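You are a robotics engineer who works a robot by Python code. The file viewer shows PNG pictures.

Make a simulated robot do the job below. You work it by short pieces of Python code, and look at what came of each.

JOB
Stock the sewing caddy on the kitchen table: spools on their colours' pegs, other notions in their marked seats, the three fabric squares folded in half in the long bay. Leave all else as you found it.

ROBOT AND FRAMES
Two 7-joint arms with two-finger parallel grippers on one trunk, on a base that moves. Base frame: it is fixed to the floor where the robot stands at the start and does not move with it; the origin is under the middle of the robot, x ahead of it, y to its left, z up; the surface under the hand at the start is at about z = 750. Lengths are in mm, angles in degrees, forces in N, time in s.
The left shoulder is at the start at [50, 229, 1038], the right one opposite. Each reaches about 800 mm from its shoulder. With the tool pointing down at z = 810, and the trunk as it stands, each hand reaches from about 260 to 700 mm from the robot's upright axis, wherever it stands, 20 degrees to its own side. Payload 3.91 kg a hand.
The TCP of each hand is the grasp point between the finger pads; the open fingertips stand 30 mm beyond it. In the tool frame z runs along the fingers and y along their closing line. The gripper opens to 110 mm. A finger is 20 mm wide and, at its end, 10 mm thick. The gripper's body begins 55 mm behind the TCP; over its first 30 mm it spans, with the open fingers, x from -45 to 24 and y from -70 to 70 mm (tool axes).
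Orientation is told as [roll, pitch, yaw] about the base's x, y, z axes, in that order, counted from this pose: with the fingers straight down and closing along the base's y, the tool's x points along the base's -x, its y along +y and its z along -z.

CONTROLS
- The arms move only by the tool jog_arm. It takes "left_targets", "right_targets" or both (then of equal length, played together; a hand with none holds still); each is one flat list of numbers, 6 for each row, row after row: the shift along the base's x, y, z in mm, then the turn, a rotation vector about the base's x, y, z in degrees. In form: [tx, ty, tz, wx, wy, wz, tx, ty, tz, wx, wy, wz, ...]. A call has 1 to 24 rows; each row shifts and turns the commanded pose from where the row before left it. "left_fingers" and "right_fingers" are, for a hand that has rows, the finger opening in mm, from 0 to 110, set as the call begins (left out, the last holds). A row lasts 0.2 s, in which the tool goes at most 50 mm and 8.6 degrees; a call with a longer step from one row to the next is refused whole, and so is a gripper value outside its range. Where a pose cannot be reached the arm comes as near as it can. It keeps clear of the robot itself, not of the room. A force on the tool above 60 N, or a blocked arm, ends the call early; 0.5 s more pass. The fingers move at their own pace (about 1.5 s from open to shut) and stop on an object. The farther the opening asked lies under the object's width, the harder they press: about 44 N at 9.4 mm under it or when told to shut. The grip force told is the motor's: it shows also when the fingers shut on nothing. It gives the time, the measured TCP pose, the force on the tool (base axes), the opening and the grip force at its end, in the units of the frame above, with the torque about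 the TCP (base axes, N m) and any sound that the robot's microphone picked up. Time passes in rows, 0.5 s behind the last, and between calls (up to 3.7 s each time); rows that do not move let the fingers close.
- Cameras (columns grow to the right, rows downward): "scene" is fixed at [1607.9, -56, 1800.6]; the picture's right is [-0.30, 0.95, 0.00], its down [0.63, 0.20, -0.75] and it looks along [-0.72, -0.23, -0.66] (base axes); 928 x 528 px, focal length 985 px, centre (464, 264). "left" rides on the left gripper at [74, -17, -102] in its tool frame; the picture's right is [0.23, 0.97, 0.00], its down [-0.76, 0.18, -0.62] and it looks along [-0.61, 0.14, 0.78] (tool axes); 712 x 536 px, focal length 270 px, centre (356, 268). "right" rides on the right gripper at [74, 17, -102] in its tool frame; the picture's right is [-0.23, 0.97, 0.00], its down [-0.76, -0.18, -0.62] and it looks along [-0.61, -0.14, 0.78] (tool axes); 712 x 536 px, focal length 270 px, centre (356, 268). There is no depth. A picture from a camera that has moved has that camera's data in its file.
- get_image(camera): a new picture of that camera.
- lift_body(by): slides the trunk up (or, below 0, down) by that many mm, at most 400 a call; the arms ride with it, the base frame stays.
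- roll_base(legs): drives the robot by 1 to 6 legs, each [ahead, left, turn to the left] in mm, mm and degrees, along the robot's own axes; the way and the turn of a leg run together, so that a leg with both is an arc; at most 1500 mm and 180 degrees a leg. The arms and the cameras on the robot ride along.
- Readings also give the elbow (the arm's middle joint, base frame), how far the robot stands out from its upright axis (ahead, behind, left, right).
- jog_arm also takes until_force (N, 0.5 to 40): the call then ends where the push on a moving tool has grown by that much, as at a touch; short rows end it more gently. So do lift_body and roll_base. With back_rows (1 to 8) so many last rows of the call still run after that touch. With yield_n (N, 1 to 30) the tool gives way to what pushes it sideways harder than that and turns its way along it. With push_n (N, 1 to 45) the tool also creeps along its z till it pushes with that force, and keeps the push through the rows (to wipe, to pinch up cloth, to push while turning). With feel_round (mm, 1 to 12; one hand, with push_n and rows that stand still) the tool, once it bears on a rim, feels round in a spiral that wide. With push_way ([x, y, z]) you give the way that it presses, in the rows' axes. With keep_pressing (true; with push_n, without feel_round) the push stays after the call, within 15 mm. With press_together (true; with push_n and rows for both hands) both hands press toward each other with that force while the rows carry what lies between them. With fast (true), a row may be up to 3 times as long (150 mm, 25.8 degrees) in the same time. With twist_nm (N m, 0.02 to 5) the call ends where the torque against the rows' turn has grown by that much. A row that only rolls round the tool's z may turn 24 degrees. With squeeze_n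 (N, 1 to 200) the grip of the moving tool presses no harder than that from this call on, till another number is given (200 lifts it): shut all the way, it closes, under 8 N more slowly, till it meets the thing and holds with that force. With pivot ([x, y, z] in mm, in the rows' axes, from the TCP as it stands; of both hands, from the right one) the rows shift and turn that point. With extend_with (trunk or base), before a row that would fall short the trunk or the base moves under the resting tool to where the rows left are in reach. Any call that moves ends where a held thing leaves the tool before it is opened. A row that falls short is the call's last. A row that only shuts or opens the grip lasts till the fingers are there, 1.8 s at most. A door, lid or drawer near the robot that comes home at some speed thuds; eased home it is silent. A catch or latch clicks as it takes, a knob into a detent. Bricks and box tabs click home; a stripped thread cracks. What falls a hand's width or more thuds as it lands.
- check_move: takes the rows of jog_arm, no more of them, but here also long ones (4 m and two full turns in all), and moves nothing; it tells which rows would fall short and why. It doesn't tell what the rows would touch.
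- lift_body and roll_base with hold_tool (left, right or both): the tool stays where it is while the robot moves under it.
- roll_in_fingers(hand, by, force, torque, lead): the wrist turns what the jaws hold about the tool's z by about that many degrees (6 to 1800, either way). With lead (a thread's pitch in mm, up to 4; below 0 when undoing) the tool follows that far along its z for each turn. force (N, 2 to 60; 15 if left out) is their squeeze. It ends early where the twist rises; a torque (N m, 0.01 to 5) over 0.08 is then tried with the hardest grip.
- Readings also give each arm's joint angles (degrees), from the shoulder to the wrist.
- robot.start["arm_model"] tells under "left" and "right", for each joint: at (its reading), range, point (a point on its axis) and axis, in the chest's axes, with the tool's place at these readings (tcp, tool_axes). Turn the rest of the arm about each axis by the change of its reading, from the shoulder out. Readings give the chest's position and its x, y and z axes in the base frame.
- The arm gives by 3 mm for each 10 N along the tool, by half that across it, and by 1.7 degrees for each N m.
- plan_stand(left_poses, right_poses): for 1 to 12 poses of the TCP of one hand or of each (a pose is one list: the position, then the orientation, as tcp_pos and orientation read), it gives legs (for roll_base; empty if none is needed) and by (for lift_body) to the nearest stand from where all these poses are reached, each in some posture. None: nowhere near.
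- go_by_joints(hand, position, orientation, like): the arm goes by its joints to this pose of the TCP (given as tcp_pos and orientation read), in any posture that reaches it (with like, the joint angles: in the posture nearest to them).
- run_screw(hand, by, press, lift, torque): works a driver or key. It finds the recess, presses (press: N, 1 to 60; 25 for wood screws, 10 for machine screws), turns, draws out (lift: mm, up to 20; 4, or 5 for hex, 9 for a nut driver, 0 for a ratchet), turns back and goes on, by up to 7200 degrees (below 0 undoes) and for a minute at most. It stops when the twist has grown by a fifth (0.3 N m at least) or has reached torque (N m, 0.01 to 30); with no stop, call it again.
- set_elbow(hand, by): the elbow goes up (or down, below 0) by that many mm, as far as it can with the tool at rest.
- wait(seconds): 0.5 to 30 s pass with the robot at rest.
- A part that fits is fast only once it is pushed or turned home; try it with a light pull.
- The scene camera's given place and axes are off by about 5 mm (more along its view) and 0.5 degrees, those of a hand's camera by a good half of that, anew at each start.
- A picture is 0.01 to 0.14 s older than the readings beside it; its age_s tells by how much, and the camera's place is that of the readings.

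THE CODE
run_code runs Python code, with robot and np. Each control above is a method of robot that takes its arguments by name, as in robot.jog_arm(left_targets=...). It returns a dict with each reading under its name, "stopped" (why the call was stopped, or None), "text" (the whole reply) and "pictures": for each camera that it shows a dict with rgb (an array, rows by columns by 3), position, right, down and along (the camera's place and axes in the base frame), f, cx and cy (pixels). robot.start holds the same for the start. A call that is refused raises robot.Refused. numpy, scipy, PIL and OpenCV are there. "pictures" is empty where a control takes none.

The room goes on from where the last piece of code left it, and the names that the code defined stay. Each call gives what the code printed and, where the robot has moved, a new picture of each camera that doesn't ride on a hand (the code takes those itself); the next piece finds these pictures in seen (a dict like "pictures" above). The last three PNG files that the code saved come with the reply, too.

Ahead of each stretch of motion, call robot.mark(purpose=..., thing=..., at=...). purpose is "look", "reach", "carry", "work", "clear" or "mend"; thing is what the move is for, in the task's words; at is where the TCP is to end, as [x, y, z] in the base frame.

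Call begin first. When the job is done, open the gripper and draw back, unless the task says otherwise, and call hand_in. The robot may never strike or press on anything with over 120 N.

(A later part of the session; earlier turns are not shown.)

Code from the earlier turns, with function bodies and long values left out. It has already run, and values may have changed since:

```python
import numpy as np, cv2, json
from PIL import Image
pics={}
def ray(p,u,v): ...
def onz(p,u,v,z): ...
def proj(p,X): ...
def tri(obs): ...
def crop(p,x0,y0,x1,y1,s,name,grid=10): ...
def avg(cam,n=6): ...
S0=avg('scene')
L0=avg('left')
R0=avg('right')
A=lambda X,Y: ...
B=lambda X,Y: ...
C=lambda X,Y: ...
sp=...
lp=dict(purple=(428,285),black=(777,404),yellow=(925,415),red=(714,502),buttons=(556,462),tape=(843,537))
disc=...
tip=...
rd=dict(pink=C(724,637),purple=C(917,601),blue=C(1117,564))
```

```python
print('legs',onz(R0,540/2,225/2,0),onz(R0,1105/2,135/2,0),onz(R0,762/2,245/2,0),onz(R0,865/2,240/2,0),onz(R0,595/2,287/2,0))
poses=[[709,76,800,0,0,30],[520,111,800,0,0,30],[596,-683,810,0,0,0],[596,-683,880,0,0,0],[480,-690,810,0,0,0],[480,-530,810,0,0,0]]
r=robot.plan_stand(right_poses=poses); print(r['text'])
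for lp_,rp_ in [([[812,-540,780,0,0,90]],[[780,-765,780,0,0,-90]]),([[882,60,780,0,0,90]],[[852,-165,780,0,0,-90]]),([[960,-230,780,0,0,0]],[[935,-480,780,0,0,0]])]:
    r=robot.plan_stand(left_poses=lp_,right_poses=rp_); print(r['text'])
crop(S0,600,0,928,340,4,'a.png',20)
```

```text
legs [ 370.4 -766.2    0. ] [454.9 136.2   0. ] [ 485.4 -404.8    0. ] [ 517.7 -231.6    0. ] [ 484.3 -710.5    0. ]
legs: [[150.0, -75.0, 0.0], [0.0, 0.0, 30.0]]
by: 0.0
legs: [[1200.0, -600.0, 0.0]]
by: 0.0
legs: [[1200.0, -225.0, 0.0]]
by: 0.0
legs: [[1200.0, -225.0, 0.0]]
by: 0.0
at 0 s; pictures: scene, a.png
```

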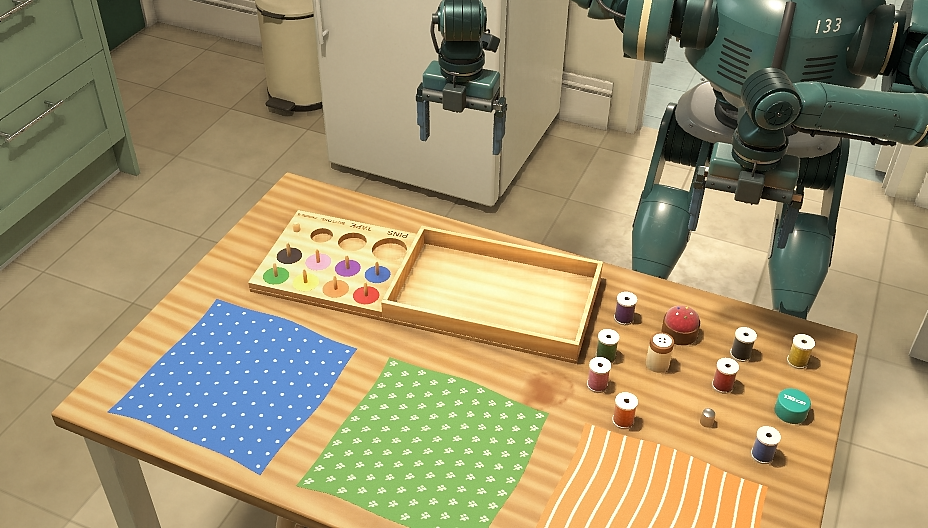

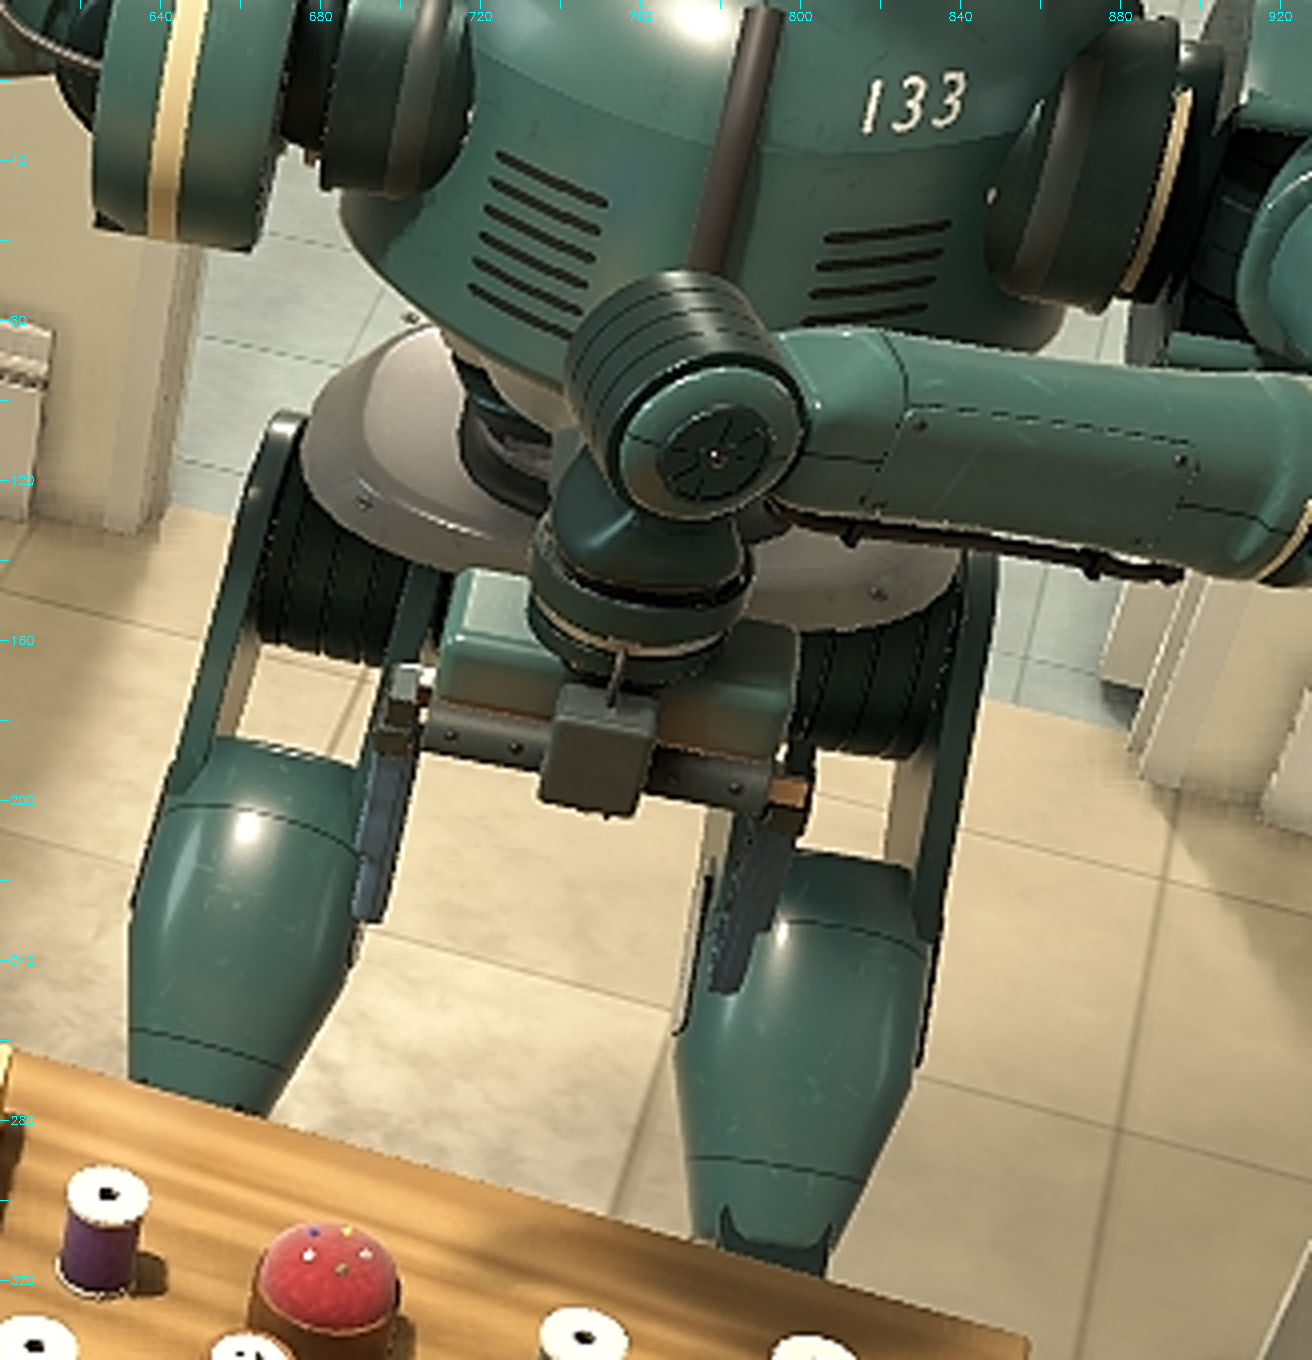

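```python
for yc in [-650,-350,-50]:
  for x in [700,740,780,820,860]:
    r=robot.plan_stand(left_poses=[[x+15,yc+115,780,0,0,-90]],right_poses=[[x-15,yc-115,780,0,0,90]]); print(yc,x,r['text'].replace('\n',' '))
from scipy.spatial.transform import Rotation as Rot
from scipy.optimize import least_squares
AM=robot.start['arm_model']
R_DOWN=np.diag([-1.,1,-1])
def ori2R(o): return Rot.from_euler('xyz',o,degrees=True).as_matrix()@R_DOWN
def R2ori(R): return Rot.from_matrix(R@R_DOWN.T).as_euler('xyz',degrees=True)
def fk(h,q):
    m=AM[h]; R=np.eye(3); t=np.zeros(3); pts=[]
    for i in range(7):
        a=np.array(m['axis'][i]); a/=np.linalg.norm(a); p=np.array(m['point'][i])
        pts.append(R@p+t)
        Ri=Rot.from_rotvec(a*np.radians(q[i]-m['at'][i])).as_matrix()
        t=t+R@(p-Ri@p); R=R@Ri
    return R@np.array(m['tcp'])+t, R@np.array(m['tool_axes']).T, np.array(pts)
for h in ['left','right']:
    p,R,pts=fk(h,AM[h]['at']); print(p,R2ori(R),np.linalg.norm(np.diff(pts,axis=0),axis=1), np.linalg.norm(pts[3]-pts[1]),np.linalg.norm(pts[5]-pts[3]))
```

```text
-650 700 legs: [[600.0, -1050.0, 0.0], [0.0, 0.0, 60.0]] by: 0.0
-650 740 legs: [[600.0, -1050.0, 0.0], [0.0, 0.0, 60.0]] by: 0.0
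-650 780 legs: [[1200.0, -600.0, 0.0]] by: 0.0
-650 820 legs: [[1200.0, -525.0, 0.0]] by: 0.0
-650 860 legs: [[1200.0, -525.0, 0.0]] by: 0.0
-350 700 legs: [[150.0, -300.0, 0.0]] by: -100.0
-350 740 legs: [[150.0, -300.0, 0.0]] by: -100.0
-350 780 legs: [[1200.0, -300.0, 0.0]] by: 0.0
-350 820 legs: [[1200.0, -225.0, 0.0]] by: 0.0
-350 860 legs: [[1200.0, -225.0, 0.0]] by: 0.0
-50 700 legs: [[150.0, 0.0, 0.0]] by: -100.0
-50 740 legs: [[750.0, 375.0, 0.0], [0.0, 0.0, -60.0]] by: -100.0
-50 780 legs: [[750.0, 375.0, 0.0], [0.0, 0.0, -60.0]] by: -100.0
-50 820 legs: [[750.0, 375.0, 0.0], [0.0, 0.0, -60.0]] by: -100.0
-50 860 legs: [[750.0, 375.0, 0.0], [0.0, 0.0, -30.0]] by: -200.0
[482.1  -7.4 -79.3] [0.1 0.3 0.5] [ 64.4  93.  217.9  98.1 204.   55. ] 310.64154583699843 300.6658277889258
[ 356.6 -454.2  -98. ] [-0.6  0.  -0.1] [ 64.4  93.  217.8  98.1 204.   55. ] 310.59576622999873 300.7098269095973
at 0 s; pictures: scene
```

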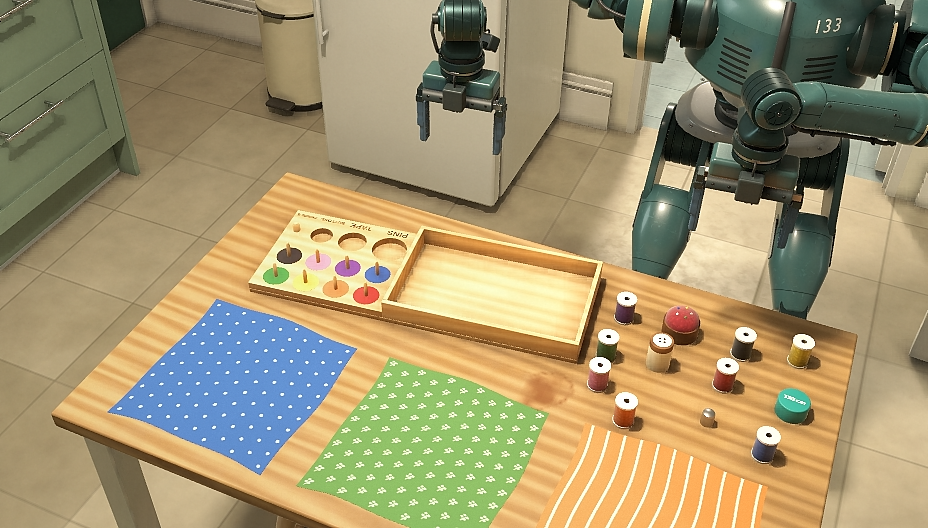

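```python
for uv in [(1260,390),(1085,555),(1300,360),(1424,400),(1424,270),(1310,355),(1200,740)]:
    print(uv,onz(L0,uv[0]/2,uv[1]/2,0),onz(L0,uv[0]/2,uv[1]/2,100))
for uv in [(912,357),(885,196),(640,132),(495,205),(560,120)]: print('scene',uv,onz(S0,*uv,0))
ST={'r':robot.start}
def upd(r):
    if 'right_tcp_pos' in r: ST['r']=r
    return r
def pose(h):
    r=ST['r']; return np.array(r[h+'_tcp_pos'],float), ori2R(r[h+'_orientation'])
def show(r=None,hs=('left','right')):
    r=r or ST['r']
    print('t',r['time_s'],'stopped',r['stopped'],'base',r['robot x, y, heading'],'chest',r['chest position'])
    for h in hs: print(' ',h,r[h+'_tcp_pos'],r[h+'_orientation'],'F',r[h+'_ft_force'],'open',r[h+'_opening'],'grip',r[h+'_gripper_force'],'q',r[h+'_joint angles'],'elb',r[h+'_elbow'])
    for l in r['text'].split('\n'):
        if not any(l.startswith(k) for k in ['time_s','left_','right_','trunk','robot x','stands','chest']): print('  >',l)
def smooth_path(pts,rad=40):
    # polyline with rounded corners -> dense points
    pts=[np.array(p,float) for p in pts]; out=[pts[0]]
    for i in range(1,len(pts)-1):
        a,b,c=pts[i-1],pts[i],pts[i+1]; l1=np.linalg.norm(b-a); l2=np.linalg.norm(c-b)
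        if l1<1e-6 or l2<1e-6: continue
        r1=min(rad,l1*0.5); r2=min(rad,l2*0.5)
        p0=b+(a-b)/l1*r1; p2=b+(c-b)/l2*r2
        for t in np.linspace(0,1,12): out.append((1-t)**2*p0+2*t*(1-t)*b+t*t*p2)
    out.append(pts[-1]); return np.array(out)
def profile(n):
    w=np.ones(n); ramp=[0.35,0.7]
    if n>=5:
        w[0],w[1]=ramp; w[-1],w[-2]=0.3,0.65
    elif n>=3: w[0]=0.6; w[-1]=0.5
    return np.concatenate([[0],np.cumsum(w)/w.sum()])
def plan(h,vias,ori=None,step=46,rad=40,n=None,turn=(0,1),start=None):
    p0,R0_=start if start is not None else pose(h)
    P=smooth_path([p0]+list(vias),rad); s=np.concatenate([[0],np.cumsum(np.linalg.norm(np.diff(P,axis=0),axis=1))])
    R1=R0_ if ori is None else (ori if np.shape(ori)==(3,3) else ori2R(ori))
    rv=Rot.from_matrix(R1@R0_.T).as_rotvec(degrees=True); ang=np.linalg.norm(rv)
    fr=lambda u:np.clip((u-turn[0])/(turn[1]-turn[0]),0,1)
    if n is None:
        n=1
        while np.diff(profile(n)).max()*s[-1]>step or np.diff(fr(profile(n))).max()*ang>8.2: n+=1
    u=profile(n); Q=np.stack([np.interp(u*s[-1],s,P[:,k]) for k in range(3)],1)
    return np.hstack([np.diff(Q,axis=0),np.diff(fr(u))[:,None]*rv[None]])
def flat(rows): return [round(float(x),3) for x in np.ravel(rows)]
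def jog(h,rows,fingers=None,**kw):
    a={h+'_targets':flat(rows)}
    if fingers is not None: a[h+'_fingers']=fingers
    return upd(robot.jog_arm(**a,**kw))
def go(h,vias,ori=None,fingers=None,step=46,rad=40,turn=(0,1),**kw):
    rows=plan(h,vias,ori,step,rad,turn=turn); assert len(rows)<=24,len(rows)
    return jog(h,rows,fingers,**kw)
def ik(h,p,R,chest,head,q0):
    Rc=Rot.from_euler('z',head,degrees=True).as_matrix(); pc=Rc.T@(np.array(p,float)-chest); Rr=Rc.T@R
    rg=np.array(AM[h]['range']); q0=np.clip(q0,rg[:,0]+3.1,rg[:,1]-3.1)
    def f(q):
        a,b,_=fk(h,q); return np.concatenate([a-pc,Rot.from_matrix(b@Rr.T).as_rotvec()*300,0.02*(q-q0)])
    s=least_squares(f,q0,bounds=(rg[:,0]+3,rg[:,1]-3)); return s.x,np.linalg.norm(s.fun[:6]),Rc@fk(h,s.x)[2][3]+chest
q=np.array(AM['right']['at'])
for p in [(620,-160,880),(592,-156,795),(709,76,795),(520,111,795),(505,-145,795),(596,-683,880),(596,-683,815),(480,-695,810),(546,-532,880)]:
    q,e,el=ik('right',p,ori2R([0,0,0]),np.array([130,-50,1038.]),20,q); print(p,q,round(e,1),el)
```

```text
(1260, 390) [ 580.8 1187.8    0. ] [ 564.6 1073.5  100. ]
(1085, 555) [1055.4 1127.2    0. ] [ 994.5 1018.6  100. ]
(1300, 360) [ 510.2 1212.3    0. ] [ 500.6 1095.7  100. ]
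(1424, 400) [ 517.5 1542.     0. ] [ 507.2 1394.3  100. ]
(1424, 270) [ 323.  1283.6    0. ] [ 331.1 1160.3  100. ]
(1310, 355) [ 497.3 1222.7    0. ] [ 489.  1105.1  100. ]
(1200, 740) [1713.8 2095.9    0. ] [1590.9 1896.1  100. ]
scene (912, 357) [-359.6  503.5   -0. ]
scene (885, 196) [-1040.2   443.7     0. ]
scene (640, 132) [-1163.6  -321.3     0. ]
scene (495, 205) [-644.4 -667.1    0. ]
scene (560, 120) [-1155.1  -588.5     0. ]
(620, -160, 880) [-38.  138.5  26.6 111.5 120.3 -59.2  60.2] 0.0 [ 474.3 -379.7 1214.7]
(592, -156, 795) [-47.7 141.7  22.8 117.  109.3 -45.3  70.9] 0.0 [ 503.  -355.7 1191.4]
(709, 76, 795) [-63.  144.   50.9  98.4 108.8 -53.5  71.2] 144.4 [ 536.3 -326.4 1144.7]
(520, 111, 795) [-63.  144.   57.8 120.8 100.8 -53.7  96.7] 144.0 [ 535.8 -325.3 1146.9]
(505, -145, 795) [-59.1 127.7  42.5 134.   88.5 -61.6  94.3] 0.0 [ 504.9 -409.4 1128.3]
(596, -683, 880) [ -57.9   79.5   75.9   57.8   75.7 -101.7  -23.5] 0.0 [ 333.3 -547.8 1013.9]
(596, -683, 815) [-59.1  78.1  63.7  57.8  82.7 -90.2 -22.7] 0.0 [ 327.  -548.6 1006.4]
(480, -695, 810) [-63.   56.6  78.7  77.2  73.2 -97.9 -25.8] 0.0 [ 220.2 -547.8  964.5]
(546, -532, 880) [ -61.    64.5   79.6  103.9   81.7 -108.3    8.2] 0.0 [ 260.3 -552.9  978.7]
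at 0 s; pictures: none, as the robot has not moved
```

```python
print(fk('right',[99.9,9.1,83.5,75.8,82.2,-100.4,111.4])[:2])
for base,head in [((130,-50),20),((140,-70),12)]:
  print(base,head)
  for p in [(620,-160,880),(592,-156,795),(709,76,795),(709,76,870),(520,111,795),(505,-145,795),(550,-350,880),(596,-683,880),(596,-683,815),(480,-695,810),(546,-532,880),(480,-532,880)]:
    q,e,el=ik('right',p,ori2R([0,0,0]),np.array([*base,1038.]),head,np.array([90,40,75,75,82,-95,60.])); print(p,q,round(e,1),el)
```

```text
(array([ 382.9, -536.1,  275.5]), array([[-0.9,  0.4, -0. ],
       [-0.4, -0.9,  0.3],
       [ 0.1,  0.3,  1. ]]))
(130, -50) 20
(620, -160, 880) [  62.5   54.3  -49.2  111.5   81.2 -112.    69.8] 0.0 [ 505.2 -415.4  960.4]
(592, -156, 795) [  38.4   48.6  -36.   117.    65.1 -112.    67.8] 0.0 [ 468.7 -409.5  880.4]
(709, 76, 795) [  60.1   -3.   -29.    54.7   25.1 -110.    47. ] 0.0 [ 506.3 -128.9  899.2]
(709, 76, 870) [  72.8    3.9  -45.6   55.7   48.7 -112.    56.4] 0.0 [ 540.  -151.6  959.8]
(520, 111, 795) [  58.2    6.3  -62.    92.9   57.  -112.    92. ] 0.0 [ 513.2 -171.7  882.7]
(505, -145, 795) [  35.2   51.1  -40.5  134.    67.8 -112.    84.1] 0.0 [ 457.6 -422.6  879.6]
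(550, -350, 880) [ -23.3   72.7   40.3  125.8   86.  -112.    45.8] 0.0 [ 341.4 -535.8  958.9]
(596, -683, 880) [ 49.6 103.1 -59.   57.8 101.7 -87.2 -23.1] 0.0 [ 328.  -547.1 1080.3]
(596, -683, 815) [  -0.4   64.3   49.3   57.8   39.1 -110.   -33.8] 0.0 [ 364.5 -512.5  917. ]
(480, -695, 810) [ 78.5 120.4 -94.8  77.2  99.1 -77.1 -24.4] 0.0 [ 221.3 -555.7 1064.1]
(546, -532, 880) [ -52.8   63.7   75.1  103.9   78.6 -112.     7.5] 0.0 [ 266.2 -548.8  961.2]
(480, -532, 880) [ 72.1 129.3 -77.4 114.6  99.6 -84.1   6. ] 0.0 [ 180.8 -543.7 1097.7]
(140, -70) 12
(620, -160, 880) [  69.5   39.9  -57.3  104.7   78.9 -112.    70.1] 0.0 [ 506.6 -416.3  961.1]
(592, -156, 795) [  49.5   36.9  -48.8  110.3   63.4 -112.    68.5] 0.0 [ 472.  -411.3  880.9]
(709, 76, 795) [  67.9  -19.4  -23.8   33.1   15.4 -101.1   41.7] 0.0 [ 482.9 -118.3  946. ]
(709, 76, 870) [  75.1  -19.2  -23.7   34.7   19.2 -108.8   43. ] 0.0 [ 492.3 -116.9  981. ]
(520, 111, 795) [  58.    -8.   -62.3   81.3   50.6 -112.    85.3] 0.0 [ 481.2 -169.7  884.3]
(505, -145, 795) [  48.1   39.5  -55.   127.3   67.  -112.    85.4] 0.0 [ 464.1 -423.7  879.8]
(550, -350, 880) [  28.9   71.9  -14.   123.9   85.3 -112.    51.8] 0.0 [ 361.8 -556.6  959.1]
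(596, -683, 880) [  15.7   74.1   18.1   64.1   59.2 -112.   -20.4] 0.0 [ 337.7 -568.6  967.1]
(596, -683, 815) [  12.8   64.4   25.    64.1   48.2 -109.3  -24.3] 0.0 [ 340.  -551.   918.6]
(480, -695, 810) [ -27.8   57.2   61.1   84.2   55.9 -112.   -25. ] 0.0 [ 231.  -560.8  898. ]
(546, -532, 880) [ -29.7   72.    49.8  106.3   79.4 -112.    14.4] 0.0 [ 270.4 -582.6  960.9]
(480, -532, 880) [ -52.7   63.4   72.7  117.8   83.3 -112.    14.5] 0.0 [ 204.9 -582.5  959.7]
at 0 s; pictures: none, as the robot has not moved
```

```python
print(fk('right',[99.9,9.1,-83.5,75.8,82.2,-100.4,111.4])[:2])
for base,head in [((130,-50),20)]:
  print(base,head)
  for p in [(620,-160,880),(592,-156,795),(709,76,795),(709,76,870),(520,111,795),(505,-145,795),(550,-350,880),(596,-683,880),(596,-683,815),(480,-695,810),(546,-532,880),(480,-532,880)]:
    q,e,el=ik('right',p,ori2R([0,0,0]),np.array([*base,1038.]),head,np.array([95,50,-83,75,85,-90,60.])); print(p,q,round(e,1),el)
rows=plan('right',[(500,-200,900)],[0,0,0]); print(robot.check_move(right_targets=flat(rows))['text'])
```

```text
(array([528.6, -13.1, -72.6]), array([[-0.7,  0.7,  0.2],
       [ 0.7,  0.7, -0.1],
       [-0.2,  0.1, -1. ]]))
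(130, -50) 20
(620, -160, 880) [ 91.4  60.8 -85.8 111.5  92.7 -94.9  70.8] 0.0 [ 502.8 -435.7 1043.6]
(592, -156, 795) [ 82.4  61.8 -91.2 117.   83.2 -84.6  75.6] 0.0 [ 498.4 -440.1 1015.6]
(709, 76, 795) [ 83.4  11.4 -88.   54.8  84.3 -86.9  63.4] 0.0 [ 557.  -182.8 1003.4]
(709, 76, 870) [ 90.3  11.8 -85.8  55.7  87.8 -93.7  63.9] 0.0 [ 559.2 -184.1 1041.1]
(520, 111, 795) [ 82.   12.2 -90.2  92.9  82.1 -88.5 100.8] 0.0 [ 556.9 -187.3  995.3]
(505, -145, 795) [ 81.1  62.7 -92.4 134.   79.9 -85.5  91.8] 0.0 [ 494.7 -444.3 1012.2]
(550, -350, 880) [ 92.9 100.2 -85.9 125.8  93.7 -96.   45.8] 0.0 [ 327.9 -550.1 1037.6]
(596, -683, 880) [ 92.5 100.1 -84.7  57.8  85.4 -96.4 -22.6] 0.0 [ 328.2 -550.  1038.2]
(596, -683, 815) [ 89.7 100.1 -97.   57.8  93.9 -83.9 -22.6] 0.0 [ 328.  -550.  1035.6]
(480, -695, 810) [ 93.  121.2 -97.6  77.2  89.6 -84.7 -23.8] 0.0 [ 214.9 -555.9 1027.8]
(546, -532, 880) [ 93.6 114.9 -86.2 103.9  90.2 -97.2   9. ] 0.0 [ 248.9 -558.6 1032.1]
(480, -532, 880) [ 94.7 127.2 -85.7 114.6  90.7 -98.5   7.3] 0.0 [ 183.2 -549.9 1025.2]
every row is in reach
at 0 s; pictures: scene
```

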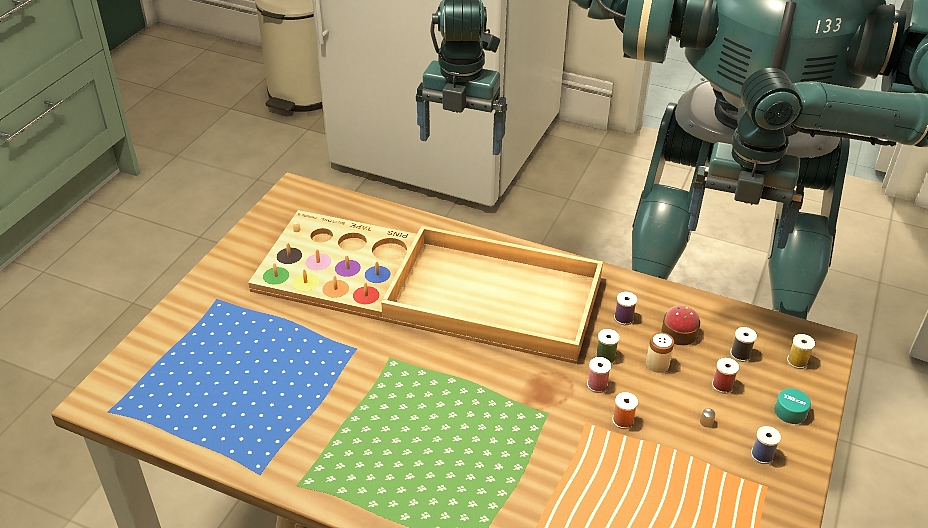

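```python
robot.mark(purpose='clear',thing='left hand, out of the way of the spools',at=[380,290,960])
r=go('left',[(380,290,960)],[0,0,0]); show()
robot.mark(purpose='reach',thing='spools and sewing caddy',at=[620,-355,940])
r=upd(robot.roll_base(legs=[[130,-52,0],[0,0,20]])); show()
R1=avg('right',4); L1=avg('left',4)
Image.fromarray(R1['rgb']).resize((1424,1072),Image.LANCZOS).save('r.png')
```

```text
t 2.2 stopped None base [0.2, 2.5, -0.2] chest [-0.5, 0.2, 1038.4]
  left [379.2, 290.0, 959.9] [-0.1, 0.0, -0.1] F [0.4, 0.0, -0.2] open 109.9 grip 0.1 q [97.9, 66.6, -77.3, 117.0, -77.8, 106.2, -127.6] elb [188.9, 505.9, 1062.0]
  right [356.5, -454.1, 940.2] [-0.5, 0.0, -0.1] F [-0.2, 0.1, 0.0] open 109.9 grip 0.0 q [2.7, 104.1, 3.7, 108.1, 104.9, -91.8, 18.6] elb [66.1, -529.3, 1116.3]
  > left joints allow a turn about the tool's z of: [40.0, -300.0]
t 4.8 stopped None base [130.2, -51.3, 20.0] chest [130.8, -52.1, 1038.2]
  left [388.9, 350.2, 959.7] [0.0, 0.1, 19.9] F [0.5, 0.4, -0.1] open 109.9 grip 0.0 q [97.9, 66.4, -77.3, 116.9, -77.8, 106.3, -127.5] elb [136.9, 487.9, 1061.8]
  right [621.2, -357.4, 940.1] [-0.6, 0.0, 19.8] F [-0.3, -0.1, -0.1] open 109.9 grip 0.1 q [2.7, 104.2, 3.7, 108.2, 104.9, -91.8, 18.6] elb [374.0, -527.1, 1115.9]
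at 5 s; pictures: scene, r.png
```

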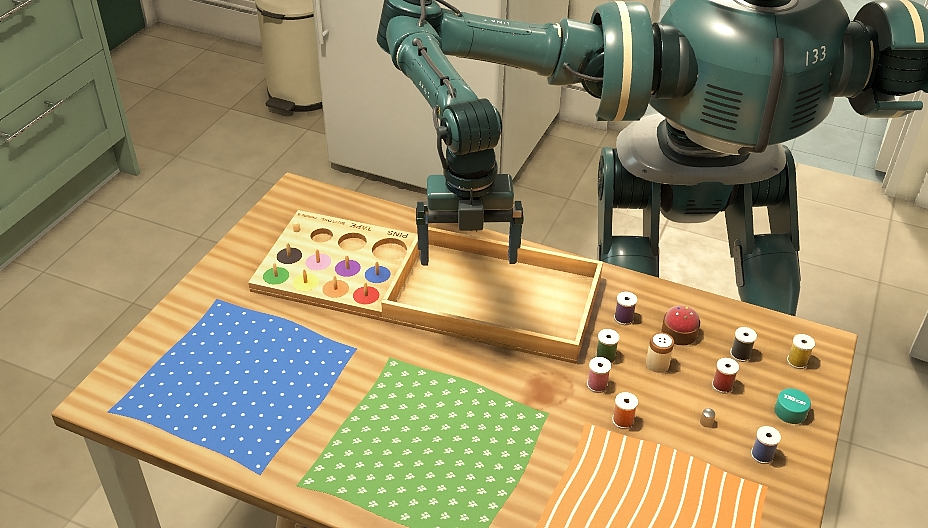

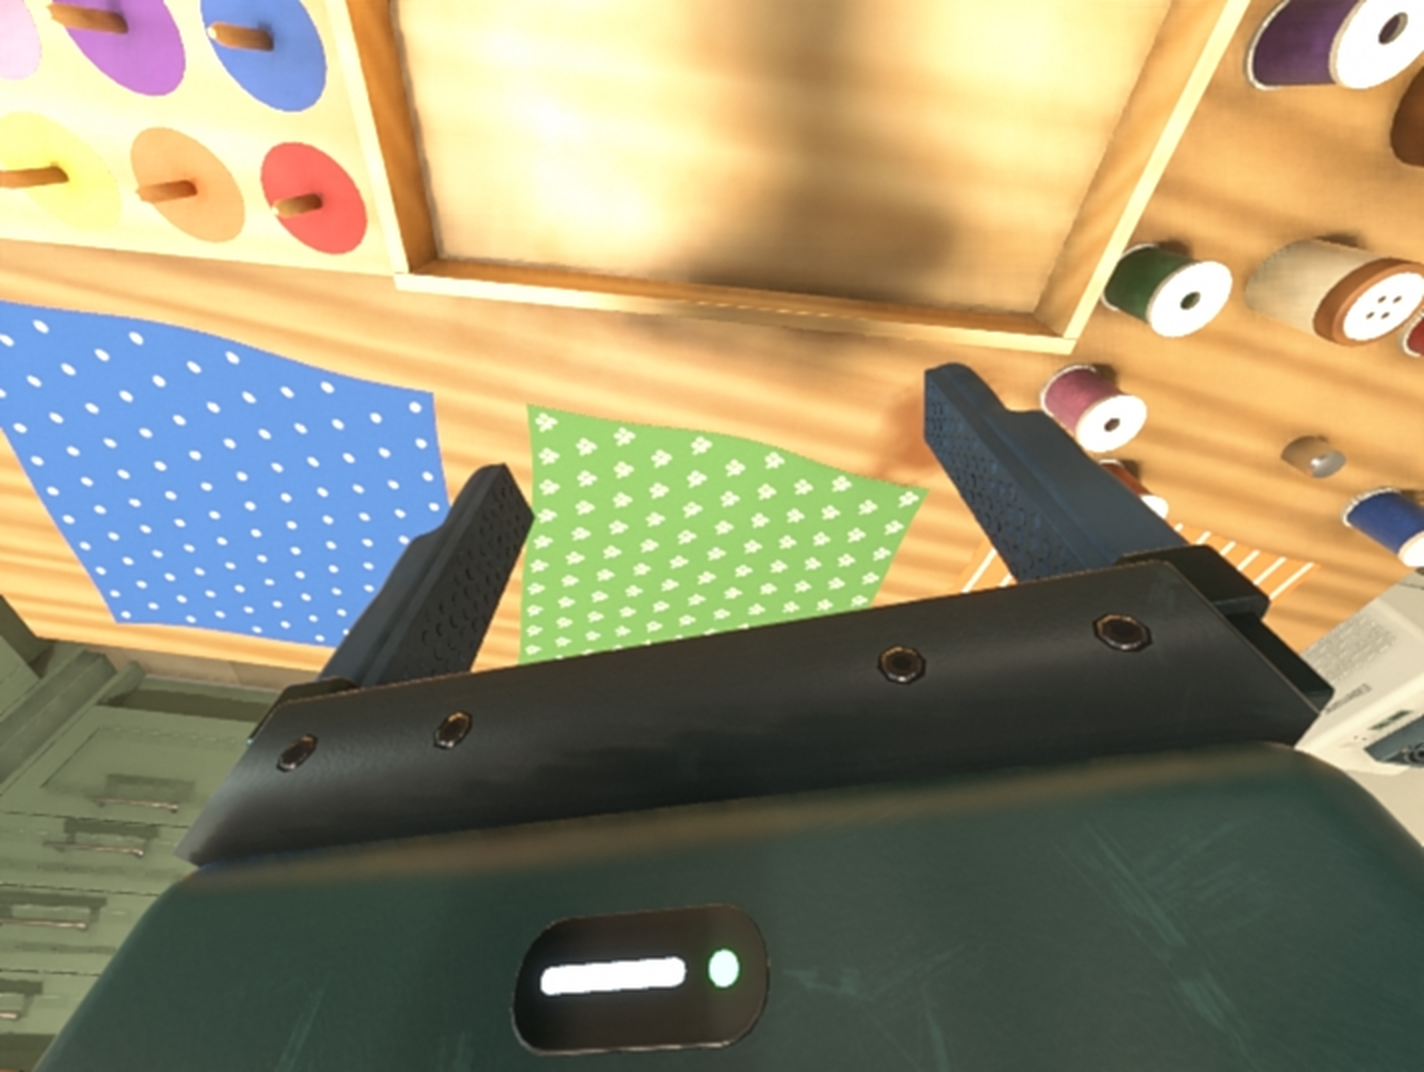

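```python
from scipy.ndimage import map_coordinates, gaussian_filter
def samp(img,uv):
    return np.stack([map_coordinates(img[...,k],[uv[...,1]-0.5,uv[...,0]-0.5],order=1,mode='nearest') for k in range(3)],-1)
def backz(p,uv,z):
    uv=np.asarray(uv,float); d=p['along']+np.outer((uv[:,0]-p['cx'])/p['f'],p['right'])+np.outer((uv[:,1]-p['cy'])/p['f'],p['down'])
    return p['position']+d*((z-p['position'][2])/d[:,2])[:,None]
def circ(p,c,z,r,w=3.0,angs=None,fixr=False,it=3,mode=None,ret=False):
    # fit a level circle at height z to colour edges near radius r round c
    img=gaussian_filter(p['rgb'].astype(float),(0.6,0.6,0)); c=np.array(c[:2],float); r0=r
    a=np.radians(np.arange(0,360,4) if angs is None else np.asarray(angs,float))
    for i in range(it):
        rr=r+np.linspace(-w,w,41)
        X=np.stack([c[0]+np.cos(a)[:,None]*rr,c[1]+np.sin(a)[:,None]*rr,np.full((len(a),41),float(z))],-1)
        uv=proj(p,X); s=samp(img,uv); d=np.gradient(s,axis=1)
        g=np.linalg.norm(d,axis=2) if mode is None else np.maximum(d@np.array(mode,float),0)
        k=g.argmax(1); gm=g.max(1); ww=np.maximum(g-0.6*gm[:,None],0)*(np.abs(np.arange(41)[None]-k[:,None])<9); re=(ww*rr).sum(1)/np.maximum(ww.sum(1),1e-9)
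        ok=(gm>0.25*np.median(gm))&(k>1)&(k<39)&(uv[:,20,0]>2)&(uv[:,20,1]>2)&(uv[:,20,0]<p['rgb'].shape[1]-2)
        E=c+np.stack([np.cos(a),np.sin(a)],1)[ok]*re[ok,None]
        f=lambda x:np.linalg.norm(E-x[:2],axis=1)-(r0 if fixr else x[2])
        s_=least_squares(f,[*c,r],loss='cauchy',f_scale=0.25); c=s_.x[:2]; r=r0 if fixr else s_.x[2]; w=max(w*0.7,1.5)
    res=np.abs(f(s_.x))
    out=(np.array([c[0],c[1],z]),round(float(r),2),round(float(np.median(res)),2),int((res<0.5).sum()))
    return out+(E,) if ret else out
def cen(p,X): return (p,*proj(p,X))
np.set_printoptions(precision=2,suppress=True)
o={}
for k,uv in dict(green=(1189,299),pink=(1112,424),purple=(1392,28)).items():
    c=onz(R1,uv[0]/2,uv[1]/2,790); f1=circ(R1,c,790,15,mode=[0,0,-1]); f0=circ(S0,onz(S0,*sp[k],790),790,15,mode=[0,0,-1])
    print(k,c,f1,f0,tri([cen(R1,f1[0]),cen(S0,f0[0])]))
print('purple R0',circ(R0,onz(R0,1358/2,458/2,790),790,15,mode=[0,0,-1]), tri([(R0,1358/2,458/2),(R1,1392/2,28/2)]))
print('green R0',tri([(R0,1272/2,580/2),(R1,1189/2,299/2)]))
for k,uv in dict(blue=(268,40),red=(314,200),orange=(190,187)).items():
    c=onz(R1,uv[0]/2,uv[1]/2,772); f1=circ(R1,c,772,20); f0=circ(S0,onz(S0,*disc[k],772),772,20)
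    print(k,f1,f0,tri([cen(R1,f1[0]),cen(S0,f0[0])]))
    if k=='blue':
        f2=circ(R0,onz(R0,*rd[k],772),772,20); print(f2,tri([cen(R1,f1[0]),cen(R0,f2[0])]))
Bq=lambda X,Y:(370+X/6,215+Y/6)
print('bay outer far-left',tri([(S0,*Bq(1250,780)),(R1,1073/2,354/2)]),'far-right',tri([(S0,*Bq(70,527)),(R1,396/2,288/2)]))
print('floor far-right',tri([(R1,438/2,258/2),(R1,438/2,258.01/2)]) if 0 else onz(R1,438/2,258/2,760),onz(R1,1035/2,313/2,760))
```

```text
green [ 587.55 -150.5   790.  ] (array([ 588.2 , -149.42,  790.  ]), 15.77, 0.14, 81) (array([ 591.86, -157.2 ,  790.  ]), 15.4, 0.23, 77) (array([ 589.68, -154.72,  791.54]), [np.float64(3.6775625636113447), np.float64(3.6775625636113802)])
pink [ 648.38 -149.21  790.  ] (array([ 648.94, -149.29,  790.  ]), 16.01, 0.23, 73) (array([ 650.39, -157.58,  790.  ]), 15.28, 0.31, 71) (array([ 649.3 , -154.92,  792.15]), [np.float64(3.4820627139242935), np.float64(3.4820627139243268)])
purple [ 498.35 -140.29  790.  ] (array([ 498.58, -139.66,  790.  ]), 15.57, 0.1, 45) (array([ 504.59, -146.45,  790.  ]), 15.31, 0.29, 60) (array([ 501.36, -144.55,  791.1 ]), [np.float64(3.6543453990373753), np.float64(3.6543453990373753)])
purple R0 (array([ 503.5 , -137.15,  790.  ]), 15.63, 0.17, 73) (array([ 499.06, -143.75,  794.51]), [np.float64(0.40512834044793294), np.float64(0.4051283404479744)])
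green R0 (array([ 586.81, -152.5 ,  793.81]), [np.float64(0.9559474802151167), np.float64(0.955947480215017)])
blue (array([ 547.28, -535.32,  772.  ]), 20.97, 0.1, 59) (array([ 547.44, -531.46,  772.  ]), 20.18, 0.24, 67) (array([ 547.47, -532.75,  773.01]), [np.float64(1.6562139836146248), np.float64(1.65621398361472)])
(array([ 552.35, -530.79,  772.  ]), 20.38, 0.22, 69) (array([ 546.93, -529.83,  778.45]), [np.float64(1.2549333501688926), np.float64(1.2549333501691404)])
red (array([ 598.88, -534.13,  772.  ]), 20.87, 0.08, 86) (array([ 597.43, -530.76,  772.  ]), 20.3, 0.24, 64) (array([ 598.52, -531.36,  773.87]), [np.float64(1.3749263792299617), np.float64(1.3749263792298045)])
orange (array([ 600.38, -586.14,  772.  ]), 20.99, 0.11, 81) (array([ 597.67, -581.13,  772.  ]), 20.43, 0.21, 71) (array([ 599.8 , -581.19,  775.42]), [np.float64(1.711770825295945), np.float64(1.7117708252957868)])
bay outer far-left (array([ 618.29, -192.35,  790.36]), [np.float64(3.959558657619195), np.float64(3.9595586576192967)]) far-right (array([ 624.7 , -495.34,  791.91]), [np.float64(1.783979411535836), np.float64(1.7839794115358325)])
floor far-right [ 618.51 -490.82  760.  ] [ 607.99 -196.86  760.  ]
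at 5 s; pictures: none, as the robot has not moved
```

```python
q,e,el=ik('right',(649,-153,895),ori2R([0,0,0]),np.array(ST['r']['chest position']),20,np.array([95,50,-83,75,85,-90,60.])); print(q,e,el)
robot.mark(purpose='reach',thing='pink spool',at=[649,-153,795])
r=upd(robot.go_by_joints(hand='right',position=[649,-153,895],orientation=[0,0,0],like=[float(x) for x in q])); show(hs=['right'])
R2=avg('right',4)
Image.fromarray(R2['rgb']).resize((1424,1072),Image.LANCZOS).save('r.png')
```

```text
[ 92.71  56.83 -84.96 103.92  93.22 -96.73  67.34] 0.004017880676665769 [ 515.86 -420.16 1048.67]
t 8.2 stopped None base [130.2, -51.3, 20.0] chest [130.9, -52.2, 1038.3]
  right [649.3, -152.7, 895.3] [0.1, 0.2, -0.1] F [-0.2, -0.1, -0.2] open 109.9 grip 0.0 q [90.4, 56.6, -82.1, 103.7, 92.4, -97.9, 67.4] elb [517.0, -418.9, 1042.9]
at 8 s; pictures: scene, r.png
```

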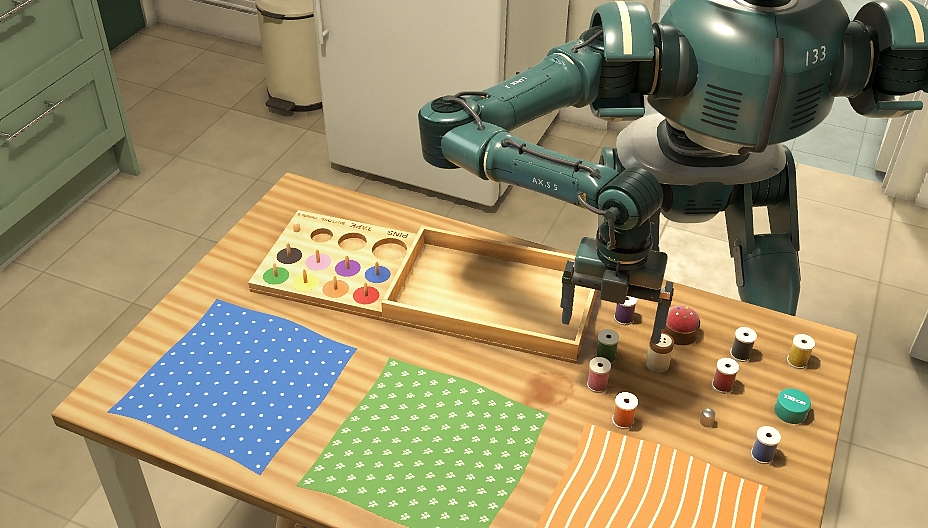

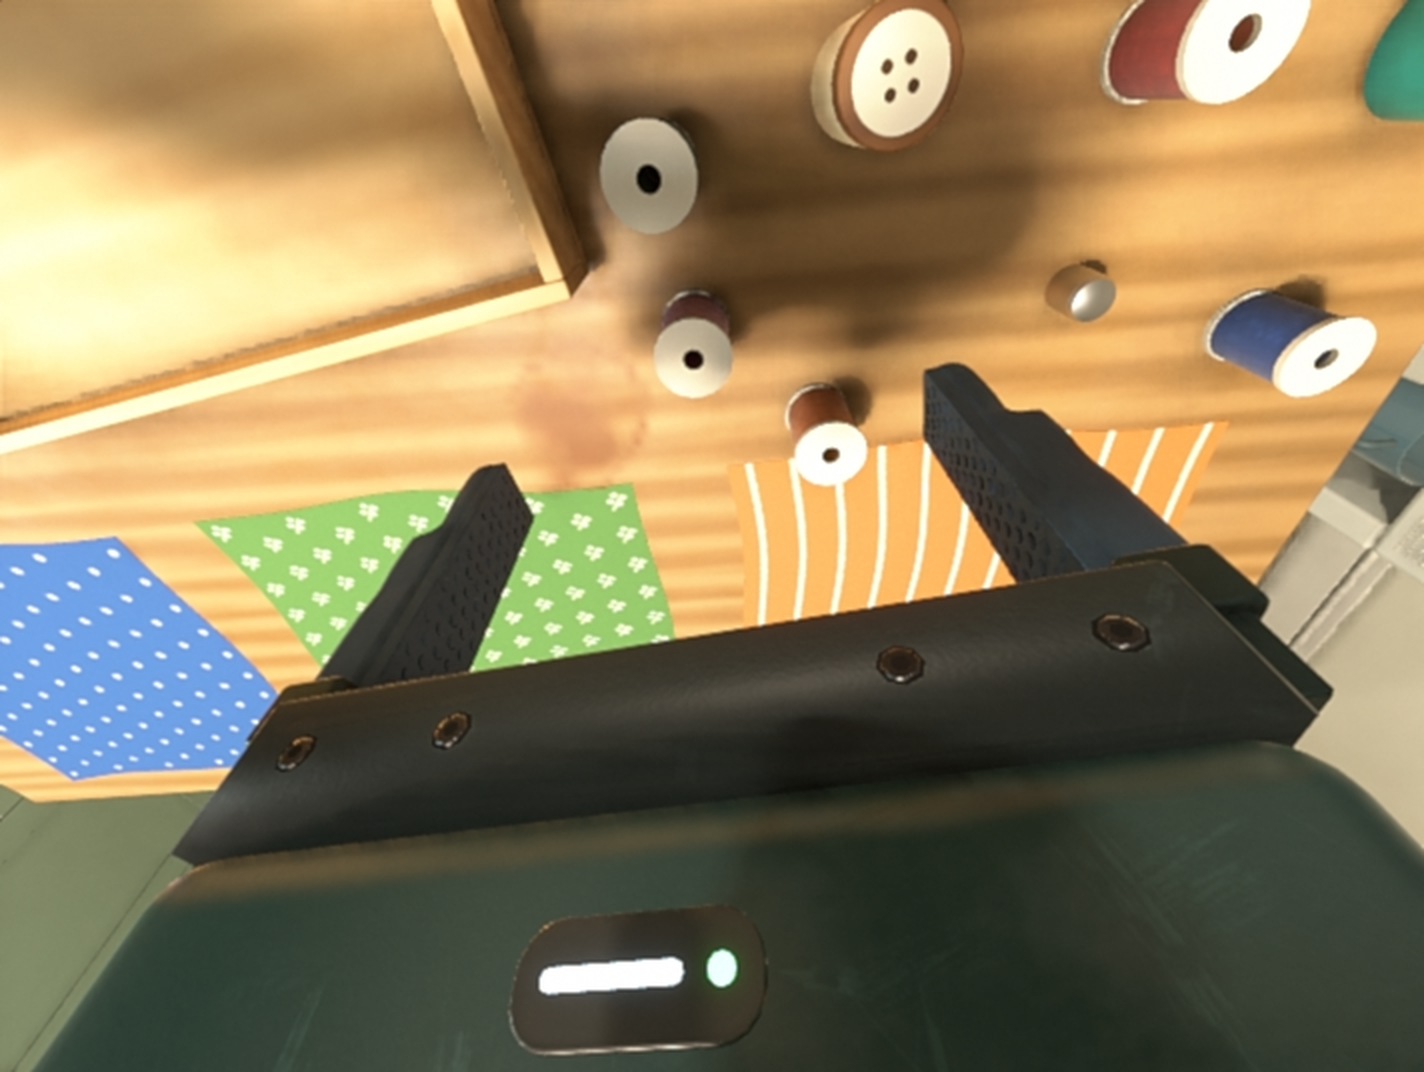

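```python
for k,uv in dict(green=(649,179),pink=(693,359),orange=(831,455),blue=(1326,358),red=(1244,33)).items():
    c=onz(R2,uv[0]/2,uv[1]/2,794); print(k,c,circ(R2,c,794,15,mode=[0,0,-1]),circ(R2,c,794,3.6,w=2,mode=[1,1,1]))
print(tri([(R2,649/2,179/2),(R1,1189/2,299/2)]),tri([(R2,693/2,359/2),(R1,1112/2,424/2)]),tri([(R2,571/2,296/2),(R1,1073/2,354/2)]))
print('buttons',tri([(R2,900/2,76/2),(R1,1391/2,305/2)]))
print('fabric corners',tri([(R2,634/2,484/2),(R1,929/2,491/2)]),tri([(R2,193/2,521/2),(R1,527/2,403/2)]))
# fingertips in tool frame
p,Rt=pose('right')
def totool(pic,p,Rt):
    q=dict(pic); q['position']=Rt.T@(pic['position']-p)
    for k in ['right','down','along']: q[k]=Rt.T@pic[k]
    return q
T2=totool(R2,p,Rt); print({k:T2[k] for k in ['position','right','down','along']})
for uv in [(501,465),(533,517),(925,371),(926,442)]: print(uv,onz(T2,uv[0]/2,uv[1]/2,30))
crop(R2,200,160,540,300,5,'a.png')
rows=plan('right',[(600,-400,880),(548,-631,880),(548,-631,820)]); print(len(rows),robot.check_move(right_targets=flat(rows))['text'])
```

```text
green [ 588.59 -158.38  794.  ] (array([ 588.65, -158.39,  794.  ]), 15.35, 0.05, 83) (array([ 588.73, -158.47,  794.  ]), 3.78, 0.04, 90)
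pink [ 647.81 -159.14  794.  ] (array([ 648.19, -158.95,  794.  ]), 15.41, 0.09, 83) (array([ 648.16, -159.09,  794.  ]), 3.58, 0.11, 90)
orange [ 702.08 -111.52  794.  ] (array([ 702.14, -111.67,  794.  ]), 15.53, 0.13, 77) (array([ 702.13, -111.55,  794.  ]), 3.41, 0.14, 86)
blue [702.78  77.63 794.  ] (array([703.36,  77.93, 794.  ]), 15.41, 0.11, 81) (array([703.36,  77.96, 794.  ]), 3.65, 0.11, 89)
red [593.64  13.17 794.  ] (array([592.95,  12.79, 794.  ]), 16.37, 0.18, 52) (array([593.84,  13.63, 794.  ]), 3.89, 0.05, 90)
(array([ 587.23, -157.74,  798.5 ]), [np.float64(1.0892637814728707), np.float64(1.0892637814730248)]) (array([ 644.7 , -158.28,  800.84]), [np.float64(0.6653674951988849), np.float64(0.6653674951988039)]) (array([ 614.51, -194.36,  799.17]), [np.float64(0.2676675359873218), np.float64(0.267667535987621)])
buttons (array([578.7 , -84.22, 809.26]), [np.float64(2.138513135339126), np.float64(2.1385131353393123)])
fabric corners (array([ 717.71, -209.87,  759.34]), [np.float64(0.39087435413158655), np.float64(0.39087435413136157)]) (array([ 686.91, -455.22,  759.44]), [np.float64(1.9482975929064925), np.float64(1.9482975929063677)])
{'position': array([  73.69,   17.45, -103.21]), 'right': array([-0.23,  0.97, -0.  ]), 'down': array([-0.76, -0.18, -0.62]), 'along': array([-0.61, -0.14,  0.78])}
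(501, 465) [  9.07 -59.12  30.  ]
(533, 517) [-10.1 -58.1  30. ]
(925, 371) [10.16 58.31 30.  ]
(926, 442) [-10.72  58.87  30.  ]
14 every row is in reach
at 8 s; pictures: scene, a.png
```

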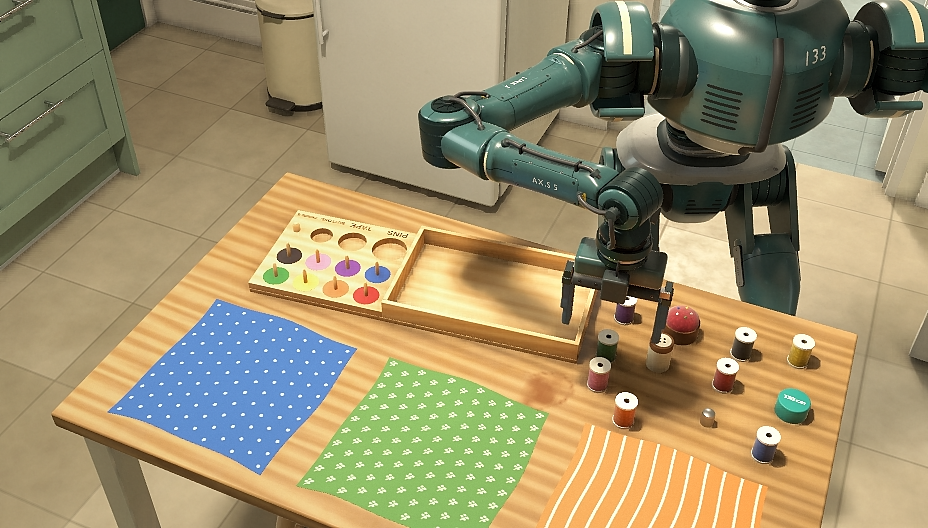

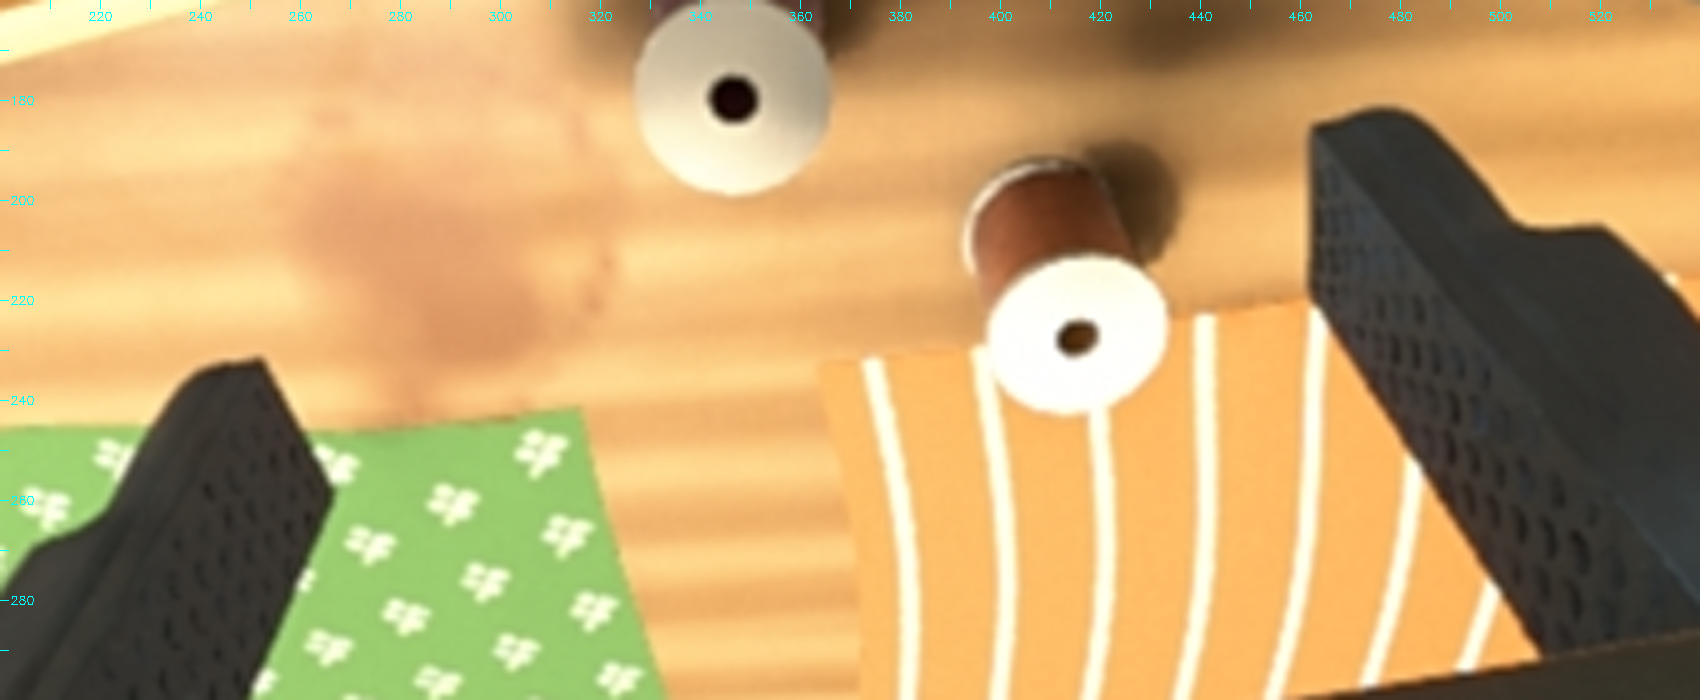

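```python
def snap(h='right',n=3):
    p=avg(h,n); p['tcp'],p['R']=pose(h); return p
R2['tcp'],R2['R']=pose('right')
r=go('right',[(646.3,-158.4,860),(646.3,-158.4,801)],[0,0,0],fingers=48,step=26); show(hs=['right'])
R3=snap()
print(circ(R3,(646.3,-158.4),799,15,mode=[0,0,-1]),circ(R3,(646.3,-158.4),799,3.6,w=2,mode=[1,1,1]))
Image.fromarray(R3['rgb']).resize((1424,1072),Image.LANCZOS).save('r.png')
```

```text
t 9.6 stopped None base [130.2, -51.3, 20.0] chest [131.0, -52.2, 1038.3]
  right [646.3, -159.1, 800.8] [0.0, -0.3, 0.4] F [-0.1, -0.1, -0.2] open 47.8 grip 0.1 q [79.8, 58.1, -85.7, 105.1, 83.4, -87.0, 66.6] elb [510.1, -426.9, 1008.0]
  > right joints allow a turn about the tool's z of: [100.0, -240.0]
(array([ 646.18, -158.81,  799.  ]), 15.96, 0.18, 74) (array([ 646.35, -158.73,  799.  ]), 3.74, 0.03, 90)
at 10 s; pictures: scene, r.png
```

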